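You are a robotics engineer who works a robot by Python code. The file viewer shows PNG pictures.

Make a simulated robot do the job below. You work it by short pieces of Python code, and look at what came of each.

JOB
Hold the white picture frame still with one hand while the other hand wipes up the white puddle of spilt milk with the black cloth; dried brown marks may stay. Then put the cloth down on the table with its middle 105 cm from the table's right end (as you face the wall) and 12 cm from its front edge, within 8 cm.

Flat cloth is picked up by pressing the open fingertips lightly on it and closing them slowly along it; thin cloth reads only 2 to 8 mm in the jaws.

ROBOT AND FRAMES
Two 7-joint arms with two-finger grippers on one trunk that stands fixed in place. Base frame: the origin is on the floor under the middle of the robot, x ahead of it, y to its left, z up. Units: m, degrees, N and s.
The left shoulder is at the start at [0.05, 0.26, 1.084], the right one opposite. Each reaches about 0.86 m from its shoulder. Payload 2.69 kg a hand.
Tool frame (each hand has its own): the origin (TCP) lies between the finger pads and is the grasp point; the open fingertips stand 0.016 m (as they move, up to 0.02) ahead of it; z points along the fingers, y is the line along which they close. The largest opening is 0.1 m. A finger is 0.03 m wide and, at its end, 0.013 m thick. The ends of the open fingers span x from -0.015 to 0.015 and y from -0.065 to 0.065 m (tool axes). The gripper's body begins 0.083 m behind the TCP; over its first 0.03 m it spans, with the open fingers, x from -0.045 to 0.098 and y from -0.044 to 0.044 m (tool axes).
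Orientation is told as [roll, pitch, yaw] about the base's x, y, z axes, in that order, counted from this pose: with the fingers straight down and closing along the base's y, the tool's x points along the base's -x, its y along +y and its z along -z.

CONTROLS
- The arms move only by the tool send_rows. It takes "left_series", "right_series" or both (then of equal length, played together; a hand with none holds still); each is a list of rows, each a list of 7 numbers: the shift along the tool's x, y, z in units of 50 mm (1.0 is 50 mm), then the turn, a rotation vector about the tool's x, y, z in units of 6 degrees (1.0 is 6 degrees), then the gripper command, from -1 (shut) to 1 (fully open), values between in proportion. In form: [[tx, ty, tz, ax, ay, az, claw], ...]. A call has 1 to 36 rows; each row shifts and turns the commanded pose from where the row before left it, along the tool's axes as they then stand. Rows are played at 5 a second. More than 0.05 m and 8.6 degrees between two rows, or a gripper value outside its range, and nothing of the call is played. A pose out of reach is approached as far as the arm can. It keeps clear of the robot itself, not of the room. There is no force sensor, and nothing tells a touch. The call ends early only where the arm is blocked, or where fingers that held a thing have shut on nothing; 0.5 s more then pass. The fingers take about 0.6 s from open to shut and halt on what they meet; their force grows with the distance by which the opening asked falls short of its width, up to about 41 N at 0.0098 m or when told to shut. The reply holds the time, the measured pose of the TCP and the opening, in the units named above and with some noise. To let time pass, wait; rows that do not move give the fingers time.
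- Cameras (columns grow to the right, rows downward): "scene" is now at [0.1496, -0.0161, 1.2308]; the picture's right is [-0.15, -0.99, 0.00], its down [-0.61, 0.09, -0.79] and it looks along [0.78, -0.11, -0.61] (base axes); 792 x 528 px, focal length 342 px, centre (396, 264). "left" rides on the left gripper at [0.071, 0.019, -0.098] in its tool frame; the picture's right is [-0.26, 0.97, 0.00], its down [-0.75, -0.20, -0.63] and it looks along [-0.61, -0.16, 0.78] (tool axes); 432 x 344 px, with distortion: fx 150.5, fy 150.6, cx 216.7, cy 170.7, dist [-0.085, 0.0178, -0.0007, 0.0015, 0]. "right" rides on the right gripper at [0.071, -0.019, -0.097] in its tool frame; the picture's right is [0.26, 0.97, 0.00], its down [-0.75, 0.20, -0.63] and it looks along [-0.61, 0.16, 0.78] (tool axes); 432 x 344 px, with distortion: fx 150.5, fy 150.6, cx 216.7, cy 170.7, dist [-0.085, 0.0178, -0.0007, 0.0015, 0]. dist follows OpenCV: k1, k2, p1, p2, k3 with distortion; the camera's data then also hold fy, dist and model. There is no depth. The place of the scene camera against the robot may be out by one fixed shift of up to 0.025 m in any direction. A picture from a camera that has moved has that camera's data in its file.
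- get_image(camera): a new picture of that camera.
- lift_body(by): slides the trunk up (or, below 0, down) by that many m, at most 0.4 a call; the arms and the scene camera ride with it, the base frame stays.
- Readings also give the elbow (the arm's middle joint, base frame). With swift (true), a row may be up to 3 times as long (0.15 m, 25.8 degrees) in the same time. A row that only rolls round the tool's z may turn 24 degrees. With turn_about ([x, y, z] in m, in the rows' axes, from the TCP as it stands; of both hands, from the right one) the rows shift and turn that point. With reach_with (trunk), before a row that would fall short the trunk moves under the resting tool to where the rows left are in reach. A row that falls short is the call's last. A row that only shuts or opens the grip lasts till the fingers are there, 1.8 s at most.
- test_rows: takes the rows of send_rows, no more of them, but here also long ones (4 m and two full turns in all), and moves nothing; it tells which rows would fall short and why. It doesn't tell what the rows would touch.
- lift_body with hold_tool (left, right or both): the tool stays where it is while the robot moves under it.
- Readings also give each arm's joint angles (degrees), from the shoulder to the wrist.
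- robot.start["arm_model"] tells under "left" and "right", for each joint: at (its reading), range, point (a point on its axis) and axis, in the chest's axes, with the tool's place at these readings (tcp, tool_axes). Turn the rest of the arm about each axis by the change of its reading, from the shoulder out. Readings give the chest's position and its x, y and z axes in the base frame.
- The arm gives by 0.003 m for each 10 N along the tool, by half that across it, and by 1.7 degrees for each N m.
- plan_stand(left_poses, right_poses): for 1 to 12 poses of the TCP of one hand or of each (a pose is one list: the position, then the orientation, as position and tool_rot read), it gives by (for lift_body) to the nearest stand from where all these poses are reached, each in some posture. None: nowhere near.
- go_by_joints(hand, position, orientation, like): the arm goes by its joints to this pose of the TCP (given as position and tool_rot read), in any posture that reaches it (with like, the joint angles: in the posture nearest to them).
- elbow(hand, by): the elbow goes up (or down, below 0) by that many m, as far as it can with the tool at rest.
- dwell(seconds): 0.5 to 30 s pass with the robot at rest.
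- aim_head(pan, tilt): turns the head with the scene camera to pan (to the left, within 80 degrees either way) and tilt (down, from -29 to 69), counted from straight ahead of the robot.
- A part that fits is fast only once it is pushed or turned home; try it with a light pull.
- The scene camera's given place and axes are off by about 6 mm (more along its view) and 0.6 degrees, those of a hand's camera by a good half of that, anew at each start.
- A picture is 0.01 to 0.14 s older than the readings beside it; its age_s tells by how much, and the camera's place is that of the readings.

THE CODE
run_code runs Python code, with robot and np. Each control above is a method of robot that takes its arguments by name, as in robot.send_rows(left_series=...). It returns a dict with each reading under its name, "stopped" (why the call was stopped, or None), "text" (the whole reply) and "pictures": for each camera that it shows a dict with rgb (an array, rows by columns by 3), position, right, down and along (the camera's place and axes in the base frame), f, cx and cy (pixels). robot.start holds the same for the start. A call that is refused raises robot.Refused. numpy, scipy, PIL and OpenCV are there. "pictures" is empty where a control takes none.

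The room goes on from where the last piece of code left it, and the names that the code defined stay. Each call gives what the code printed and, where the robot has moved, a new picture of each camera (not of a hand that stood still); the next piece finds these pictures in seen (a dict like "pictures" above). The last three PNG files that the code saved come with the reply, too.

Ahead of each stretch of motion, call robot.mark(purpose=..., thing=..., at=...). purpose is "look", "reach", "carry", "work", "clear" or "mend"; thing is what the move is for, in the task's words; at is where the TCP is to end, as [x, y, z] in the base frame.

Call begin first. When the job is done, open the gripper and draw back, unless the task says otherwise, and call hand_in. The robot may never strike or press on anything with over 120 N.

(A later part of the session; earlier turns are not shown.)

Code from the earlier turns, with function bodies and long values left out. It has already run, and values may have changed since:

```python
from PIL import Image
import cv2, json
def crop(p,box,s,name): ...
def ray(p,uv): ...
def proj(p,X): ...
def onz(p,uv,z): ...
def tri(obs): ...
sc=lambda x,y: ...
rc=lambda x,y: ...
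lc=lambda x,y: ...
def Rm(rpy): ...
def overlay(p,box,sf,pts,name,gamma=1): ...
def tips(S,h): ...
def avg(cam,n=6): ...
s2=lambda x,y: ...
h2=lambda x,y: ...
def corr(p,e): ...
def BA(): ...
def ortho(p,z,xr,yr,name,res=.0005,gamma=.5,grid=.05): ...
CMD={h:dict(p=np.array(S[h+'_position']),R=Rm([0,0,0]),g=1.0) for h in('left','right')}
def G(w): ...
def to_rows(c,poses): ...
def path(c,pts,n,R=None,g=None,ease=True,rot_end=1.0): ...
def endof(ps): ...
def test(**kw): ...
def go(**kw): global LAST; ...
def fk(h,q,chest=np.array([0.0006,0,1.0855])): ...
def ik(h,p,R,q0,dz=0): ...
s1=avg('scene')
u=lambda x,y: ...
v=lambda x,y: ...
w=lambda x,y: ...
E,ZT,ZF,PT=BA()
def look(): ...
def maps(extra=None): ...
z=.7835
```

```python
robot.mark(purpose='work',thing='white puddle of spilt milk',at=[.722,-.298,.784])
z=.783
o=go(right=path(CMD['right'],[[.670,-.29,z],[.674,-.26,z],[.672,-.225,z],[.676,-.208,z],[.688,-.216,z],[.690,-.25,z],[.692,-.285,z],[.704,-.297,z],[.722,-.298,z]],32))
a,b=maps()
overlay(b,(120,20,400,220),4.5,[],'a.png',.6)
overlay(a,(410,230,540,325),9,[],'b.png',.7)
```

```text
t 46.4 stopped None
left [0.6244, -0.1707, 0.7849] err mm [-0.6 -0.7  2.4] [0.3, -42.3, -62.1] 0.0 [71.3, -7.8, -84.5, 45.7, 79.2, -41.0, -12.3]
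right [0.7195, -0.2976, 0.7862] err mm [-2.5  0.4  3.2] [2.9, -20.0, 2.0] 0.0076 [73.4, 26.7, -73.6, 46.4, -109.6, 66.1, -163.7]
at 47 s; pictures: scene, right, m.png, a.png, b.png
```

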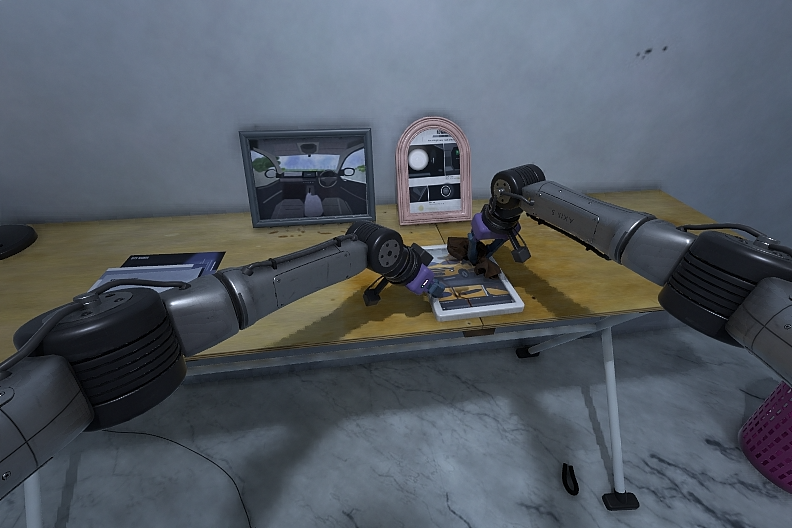

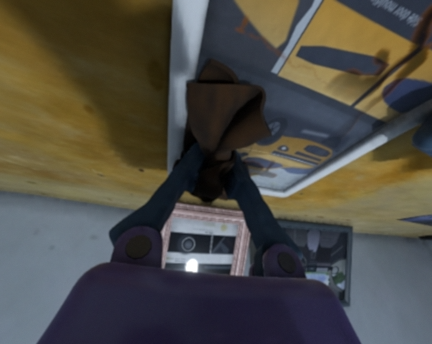

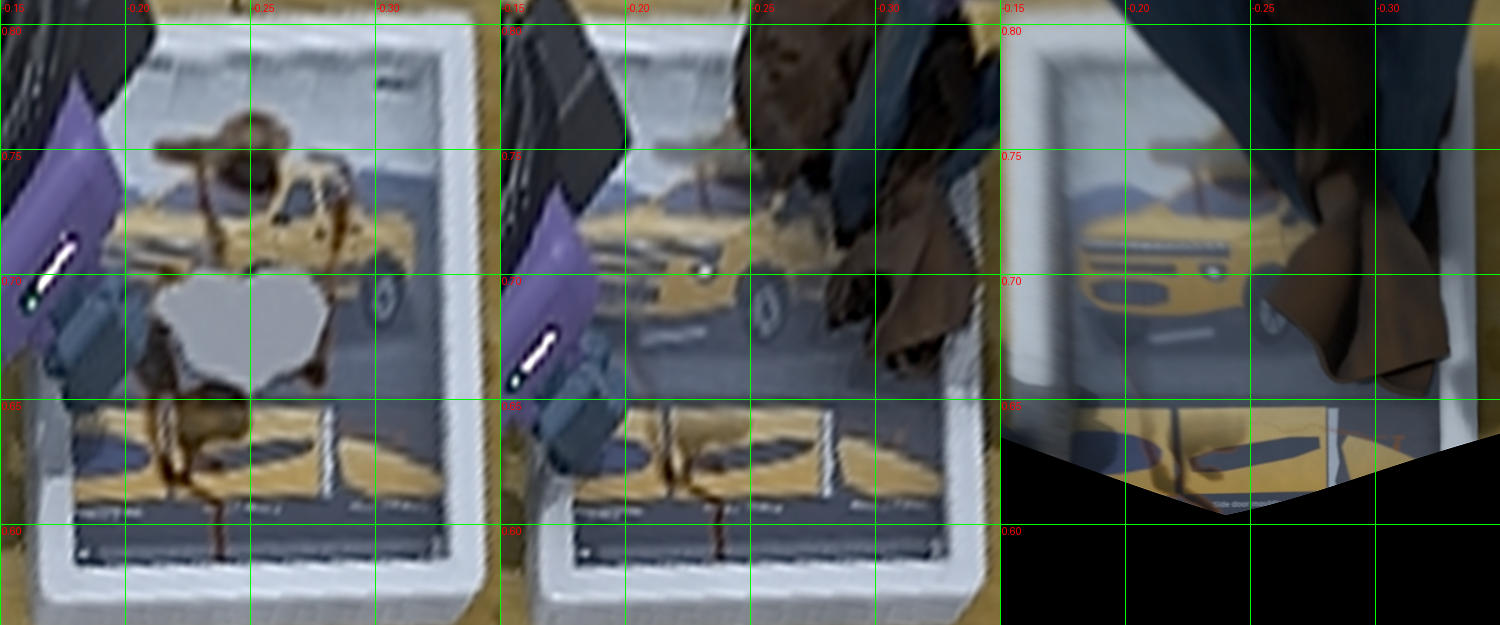

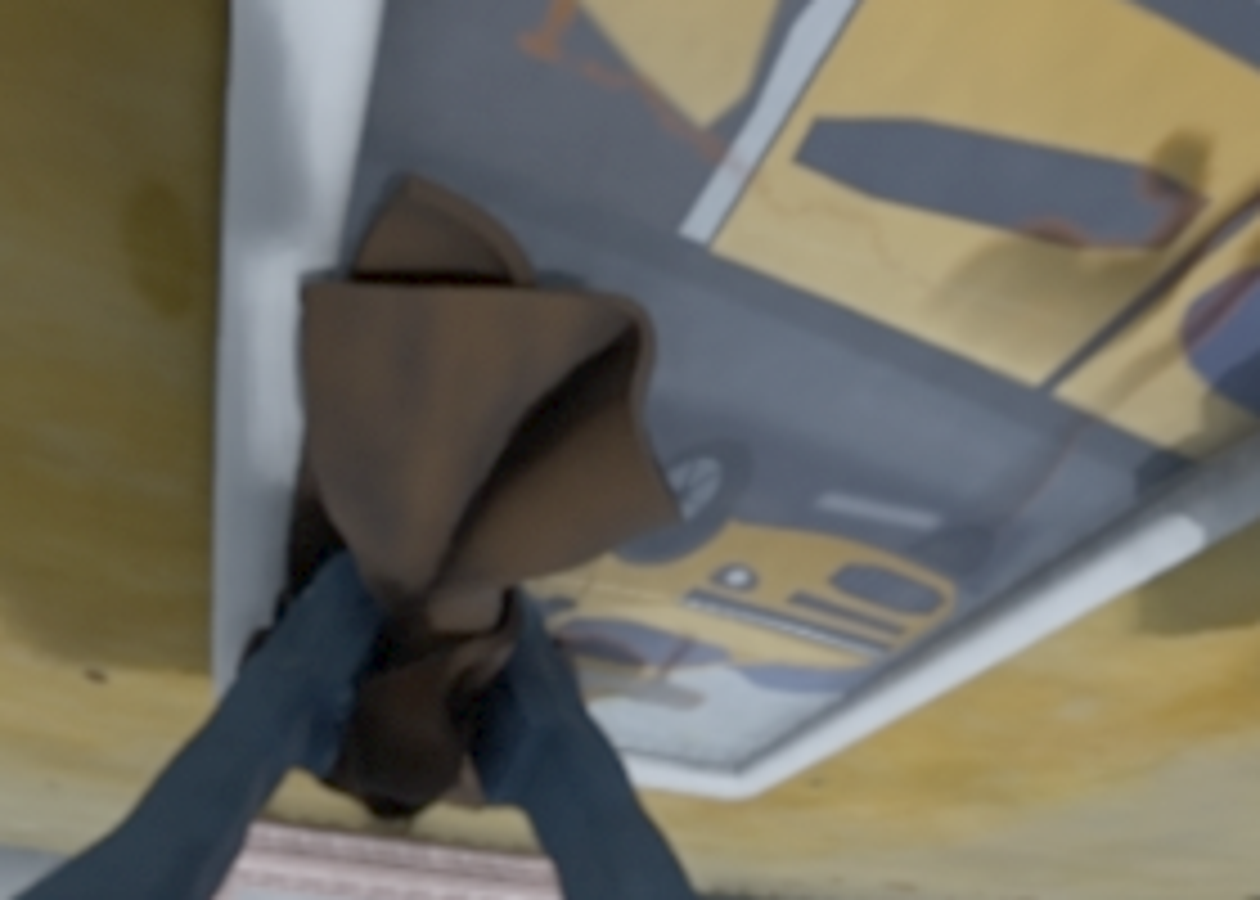

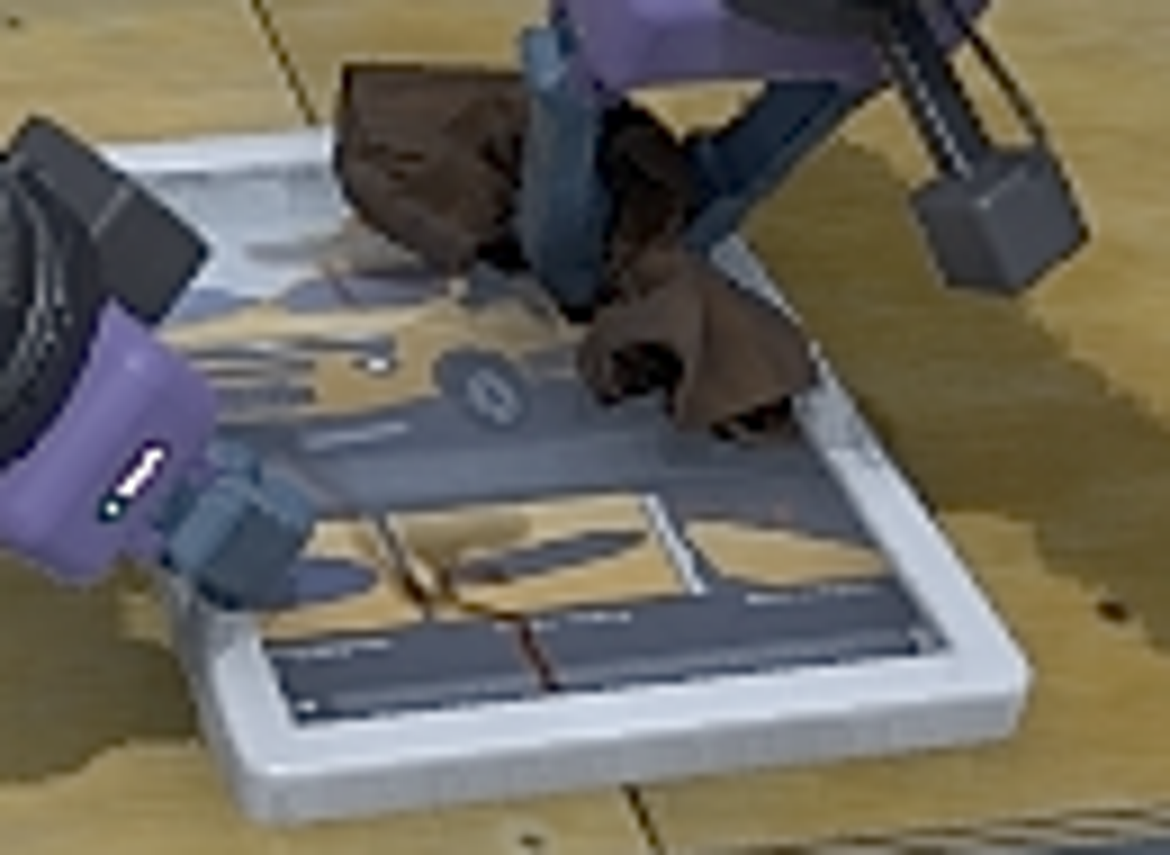

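```python
def compare(now):
    A=s1['rgb'].astype(np.float32);B=now['rgb'].astype(np.float32)
    g=lambda x:cv2.cvtColor(x,cv2.COLOR_RGB2GRAY)
    mask=np.zeros(A.shape[:2],np.uint8);mask[293:335,445:530]=1;mask[190:228,395:465]=1
    W=np.eye(2,3,dtype=np.float32)
    _,W=cv2.findTransformECC(g(A),g(B),W,cv2.MOTION_TRANSLATION,(3,100,1e-6),mask,3)
    B=cv2.warpAffine(B,W,(792,528),flags=cv2.INTER_CUBIC|cv2.WARP_INVERSE_MAP)
    k=A[mask>0].mean(0)/B[mask>0].mean(0);B*=k;print(W[:,2],k)
    D=cv2.GaussianBlur(B-A,(0,0),.8)*4+128
    out=[cv2.resize(np.clip(x[235:325,415:530],0,255).astype(np.uint8),None,fx=5,fy=7,interpolation=cv2.INTER_CUBIC) for x in(A*1.4,B*1.4,D)]
    Image.fromarray(np.concatenate(out,1)).save('d.png')
    c=corr(s1,E['scene'])
    for x in(.651,.658,.665,.672):
        uv=proj(c,[[x,y,.7625] for y in np.arange(-.22,-.321,-.0125)]).round().astype(int)
        print(x,[int(A[v,u-1:u+2].mean()) for u,v in uv],[int(B[v,u-1:u+2].mean()) for u,v in uv])
compare(avg('scene',6))
im=np.clip((b['rgb'].astype(float)-35)*4,0,255).astype(np.uint8)
crop({'rgb':im},(170,20,400,200),5,'a.png')
```

```text
[-0.0976  0.2911] [1.0081 1.0089 1.0092]
0.651 [32, 16, 9, 52, 62, 56, 69, 62, 61] [63, 52, 62, 53, 55, 44, 53, 49, 40]
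0.658 [42, 79, 144, 112, 68, 69, 80, 78, 66] [84, 83, 83, 76, 67, 56, 37, 31, 35]
0.665 [47, 138, 136, 136, 89, 79, 81, 82, 67] [82, 77, 81, 71, 68, 59, 36, 9, 16]
0.672 [50, 136, 135, 135, 137, 56, 78, 77, 67] [49, 60, 62, 51, 52, 43, 33, 28, -1]
at 47 s; pictures: d.png, a.png
```

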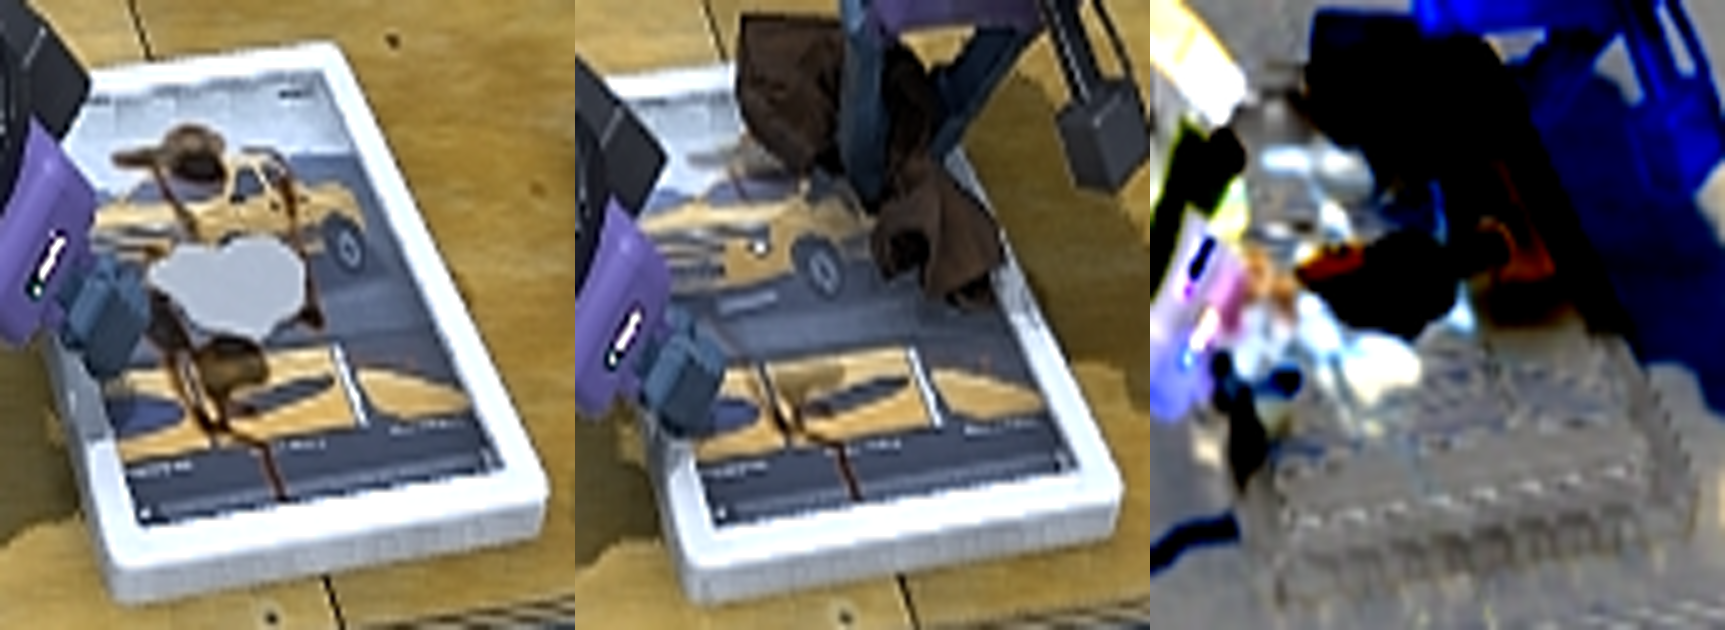

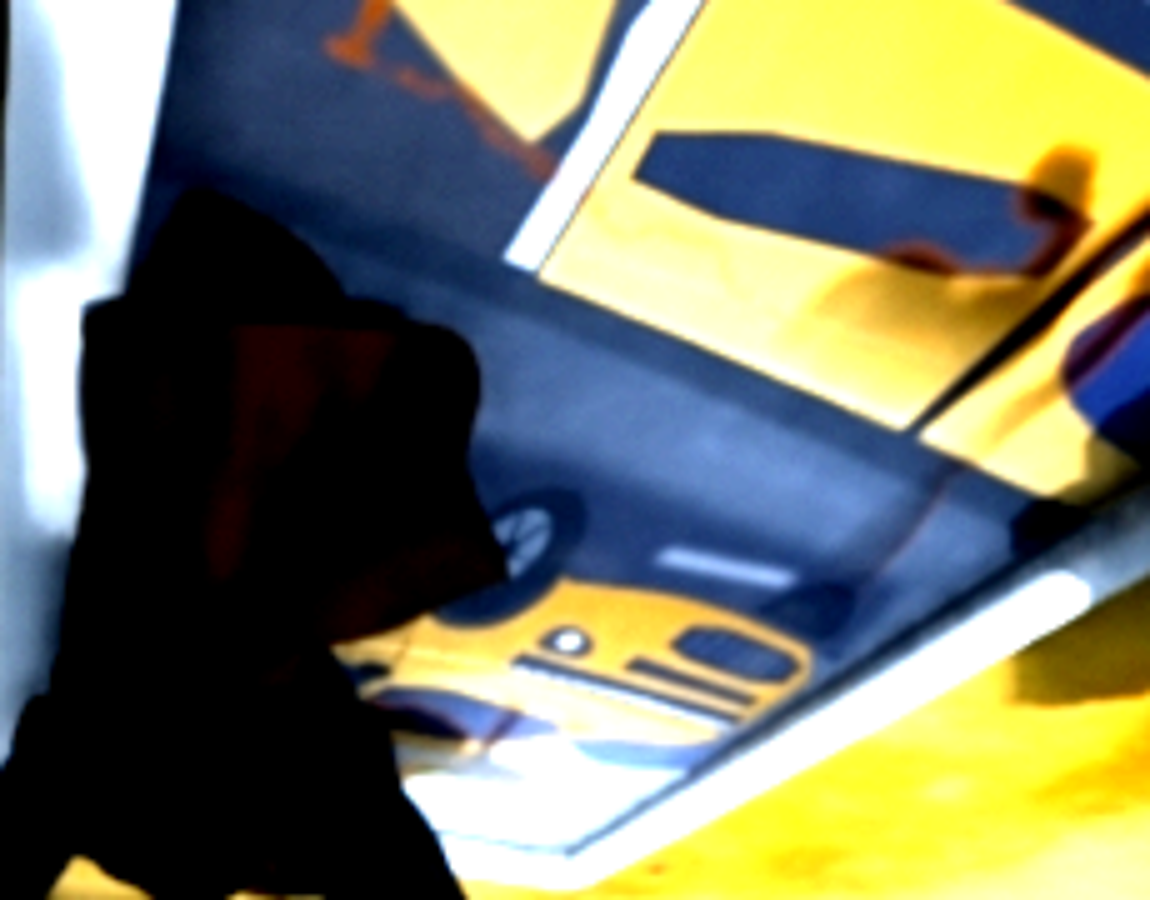

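```python
robot.mark(purpose='carry',thing='black cloth',at=[.666,0,.776])
o=go(right=path(CMD['right'],[[.716,-.299,.84],[.705,-.297,.90]],8))
a,b=maps();compare(a)
overlay(b,(120,0,380,200),4.5,[],'a.png',.6)
```

```text
t 49.1 stopped None
left [0.6244, -0.1707, 0.7849] err mm [-0.6 -0.7  2.4] [0.2, -42.3, -62.1] 0.0 [71.3, -7.7, -84.5, 45.8, 79.2, -41.0, -12.2]
right [0.7045, -0.2964, 0.8985] err mm [-0.5  0.6 -1.5] [2.8, -20.0, 2.0] 0.0076 [82.2, 32.3, -72.4, 58.2, -107.6, 78.2, -158.4]
[-0.1238  0.2217] [1.0165 1.0171 1.0173]
0.651 [32, 16, 9, 52, 62, 56, 69, 62, 61] [64, 54, 63, 57, 60, 55, 69, 62, 61]
0.658 [42, 79, 144, 112, 68, 69, 80, 78, 66] [85, 84, 83, 80, 78, 77, 77, 77, 66]
0.665 [47, 138, 136, 136, 89, 79, 81, 82, 67] [83, 76, 82, 74, 84, 87, 79, 82, 65]
0.672 [50, 136, 135, 135, 137, 56, 78, 77, 67] [50, 59, 61, 52, 61, 60, 77, 76, 66]
at 50 s; pictures: scene, right, m.png, d.png, a.png
```

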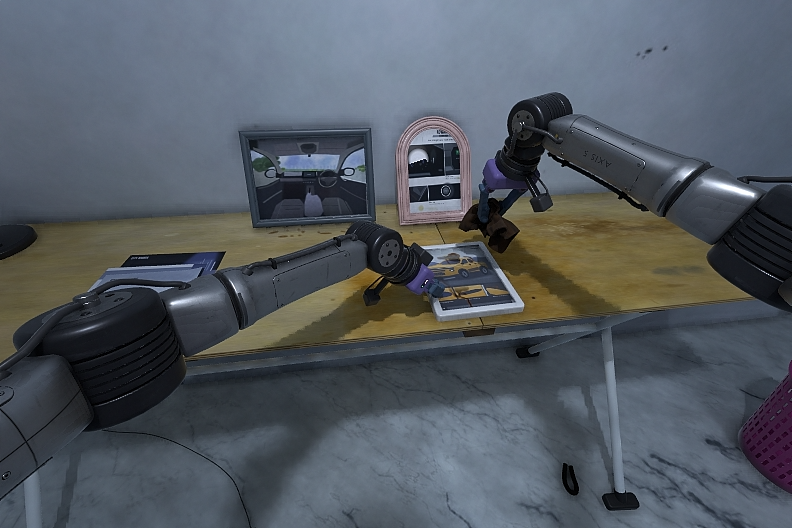

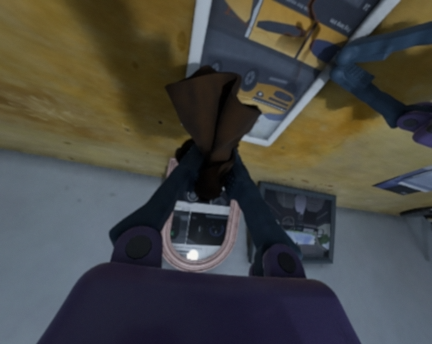

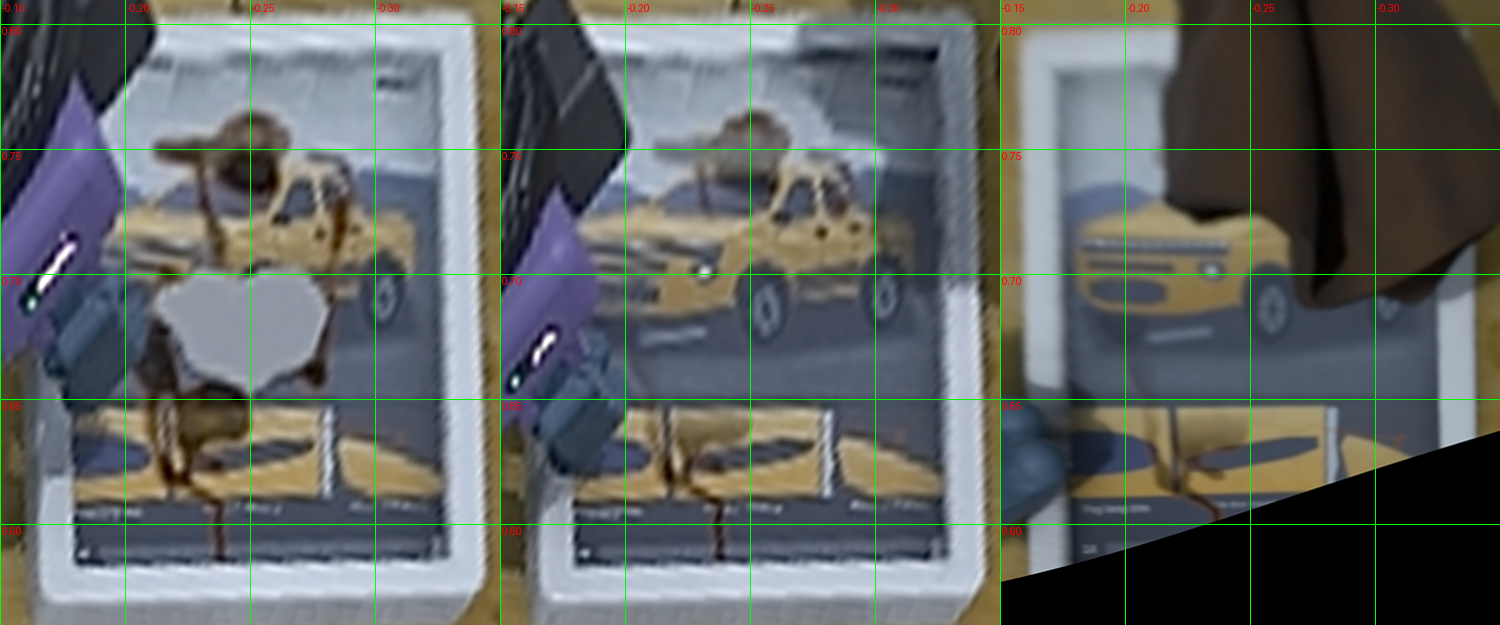

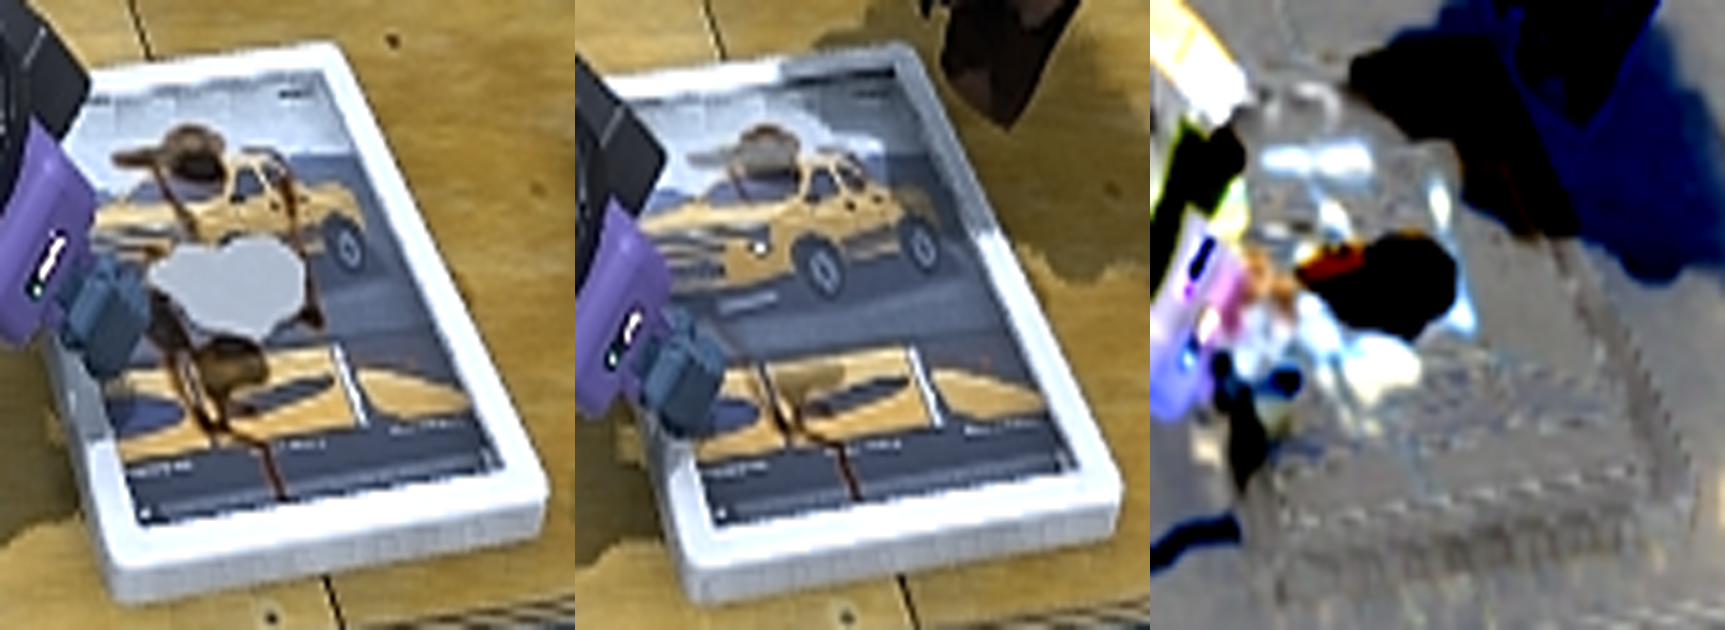

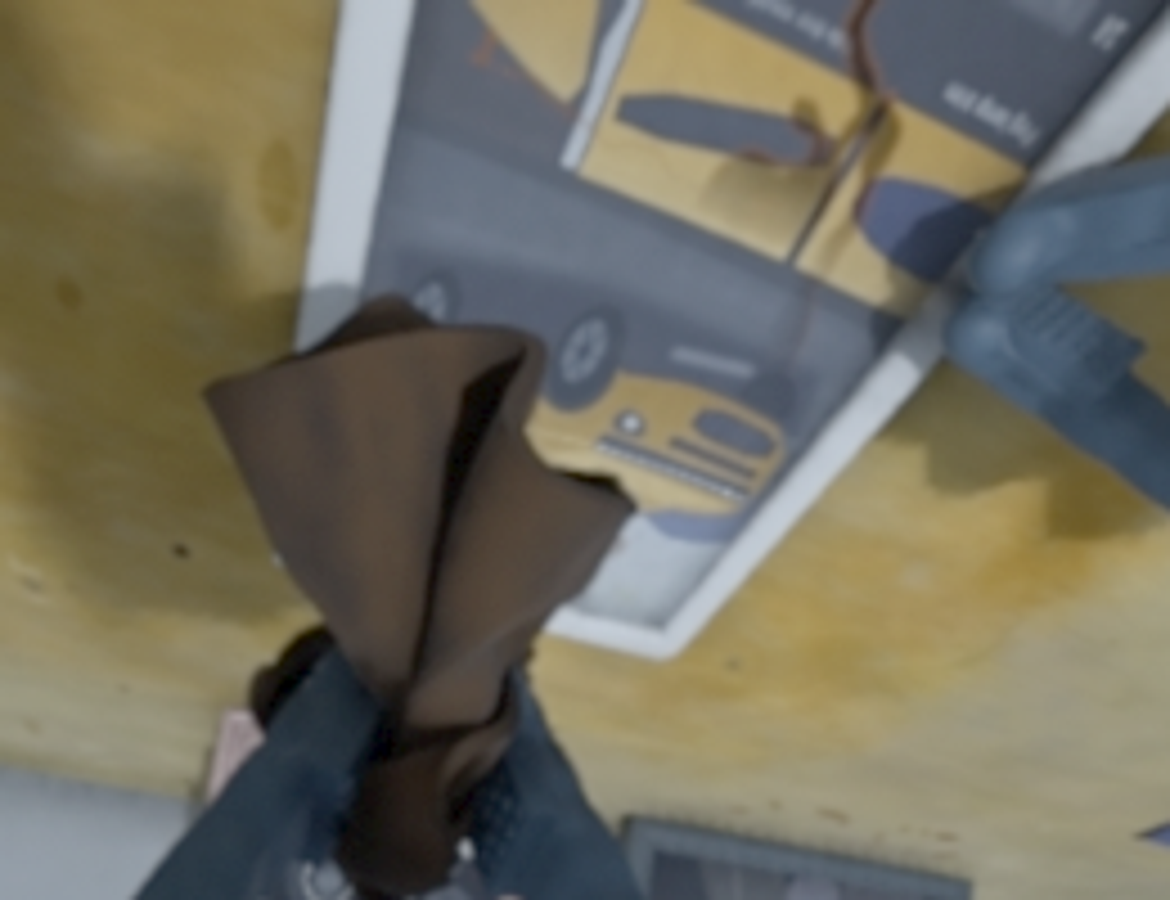

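```python
c=CMD['left']
pl=path(c,[[.619,-.158,.83],[.575,-.02,.92],[.50,.27,.96]],20,Rm([0,-25,-25]),1)
pl=[(p,R,-1+2*float(np.clip((i-4)/8,0,1))) for i,(p,R,g) in enumerate(pl)]
pr=path(CMD['right'],[[.682,-.15,.90],[.664,-.03,.868],[.66,-.002,.82],[.66,0,.777]],18,Rm([0,-20,5]))
t1=robot.test_rows(left_series=to_rows(c,pl))['text'];print(t1,np.linalg.norm(np.array(to_rows(c,pl))[:,:3],axis=1).max())
if 'short' not in t1:
    robot.mark(purpose='clear',thing='white picture frame',at=[.5,.27,.96])
    o=go(left=pl)
    t2=robot.test_rows(right_series=to_rows(CMD['right'],pr))['text'];print(t2)
    if 'short' not in t2 and not o['stopped']:
        robot.mark(purpose='carry',thing='black cloth',at=[.66,0,.777])
        o=go(right=pr)
```

```text
every row is in reach 0.7310726096585691
t 58.3 stopped None
left [0.4966, 0.2691, 0.9584] err mm [-3.4 -0.9 -1.6] [0.1, -24.9, -24.8] 0.0994 [92.4, 63.7, -81.5, 116.4, 83.8, -77.1, 28.7]
right [0.7048, -0.296, 0.8986] err mm [-0.2  1.  -1.4] [2.8, -20.0, 2.0] 0.0076 [82.5, 32.3, -72.4, 58.2, -107.5, 78.5, -158.4]
every row is in reach
t 62.5 stopped None
left [0.4966, 0.269, 0.9587] err mm [-3.4 -1.  -1.3] [0.2, -25.0, -24.8] 0.0994 [92.1, 63.7, -81.7, 116.5, 83.4, -76.8, 28.8]
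right [0.6586, 0.0001, 0.7776] err mm [-1.4  0.1  0.6] [0.2, -20.4, 4.9] 0.0076 [74.6, -0.6, -83.0, 49.3, -121.1, 71.1, -132.3]
at 63 s; pictures: scene, right, left
```

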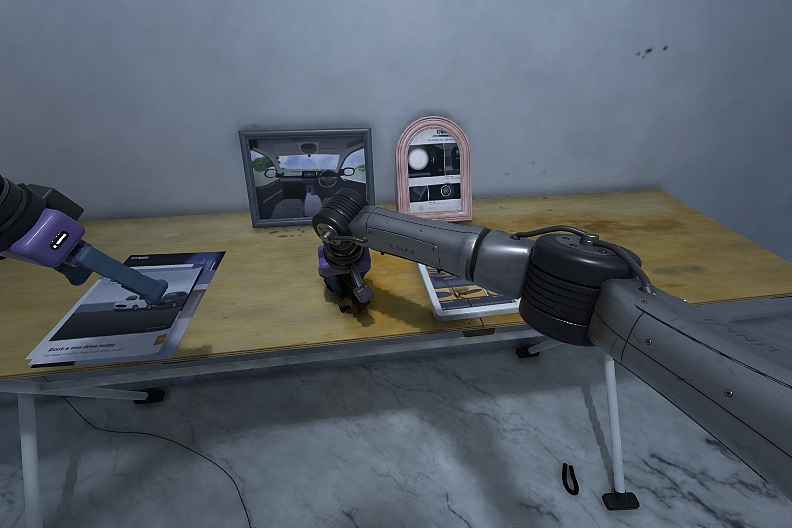

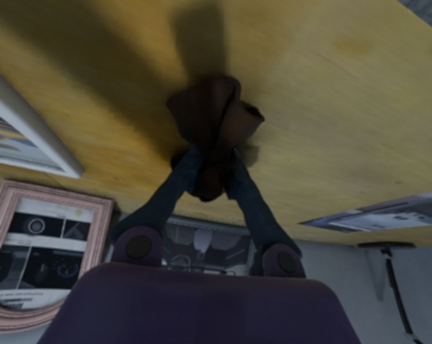

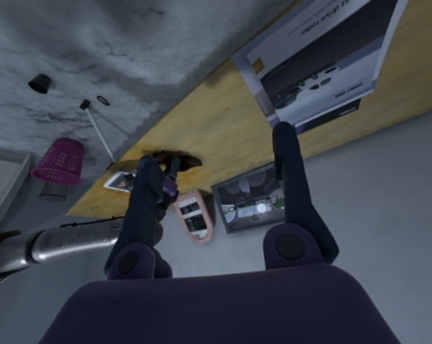

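```python
c=CMD['right']
pr=[(c['p']+np.array([0,0,dz]),c['R'],g) for dz,g in[(0,-.5),(0,0),(.001,.5),(.003,1),(.007,1)]]
pr+=path(endof(pr),[[.648,-.002,.85],[.60,-.10,.93],[.51,-.30,.975]],17,Rm([0,-12,0]))
t=robot.test_rows(right_series=to_rows(c,pr))['text'];print(t)
if 'short' not in t:
    robot.mark(purpose='clear',thing='black cloth',at=[.51,-.30,.975])
    o=go(right=pr)
    a=corr(avg('scene',4),E['scene'])
    ortho(a,ZT+.01,(.52,.85),(-.38,.15),'a.png',gamma=.7)
    m=(a['rgb'].astype(float).mean(2)<45);m[:245]=0;m[335:]=0;m[:,:290]=0;m[:,400:]=0
    vv,uu=np.nonzero(m);X=np.array([onz(a,(x,y),ZT+.012) for x,y in zip(uu,vv)])
    mid=X.mean(0);print(mid,X.min(0),X.max(0),'from right end',mid[1]+1.051,'from front',mid[0]-.546)
```

```text
every row is in reach
t 68.8 stopped None
left [0.4969, 0.269, 0.9585] err mm [-3.1 -1.  -1.5] [0.3, -24.9, -24.9] 0.0994 [92.1, 63.7, -81.7, 116.5, 83.5, -76.8, 28.8]
right [0.5099, -0.3003, 0.9741] err mm [-0.1 -0.3 -0.9] [0.2, -12.0, 0.1] 0.0993 [83.2, 54.4, -65.4, 104.6, -98.3, 101.3, -133.0]
[ 0.668  -0.0034  0.764 ] [ 0.5882 -0.05    0.764 ] [0.7587 0.0447 0.764 ] from right end 1.0475712450711046 from front 0.12196131334134064
at 69 s; pictures: scene, right, a.png
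```

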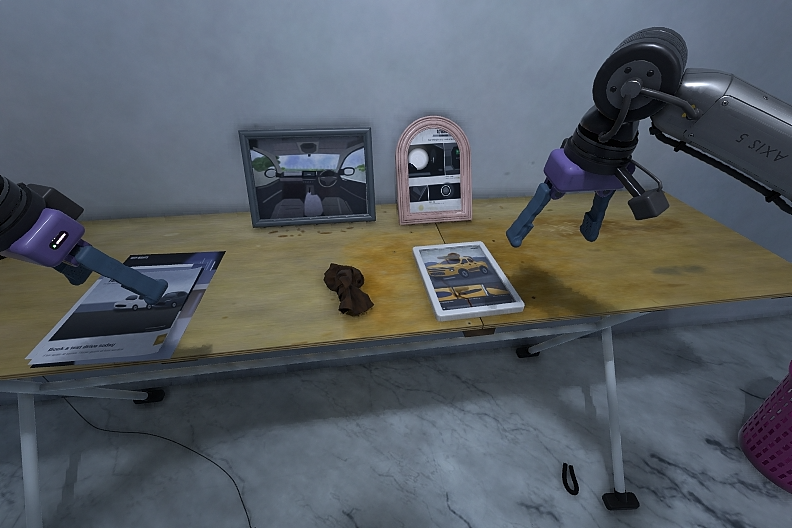

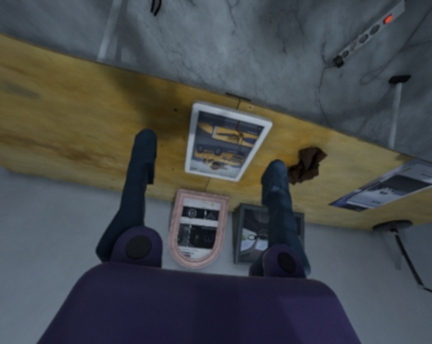

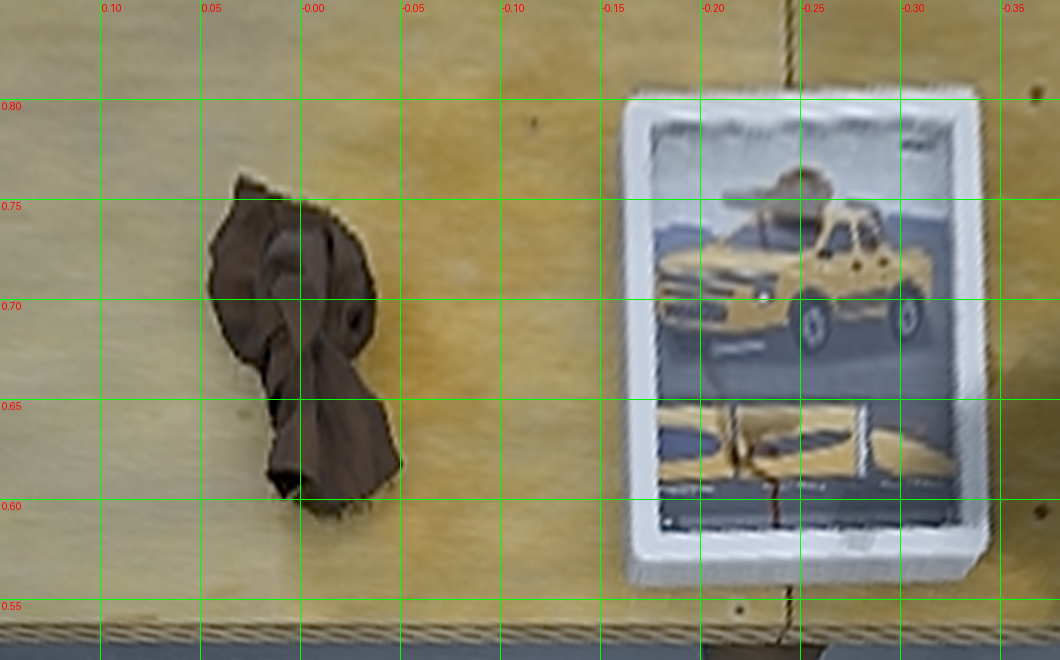

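Request:
hand_in()

```text
Handed in.
```

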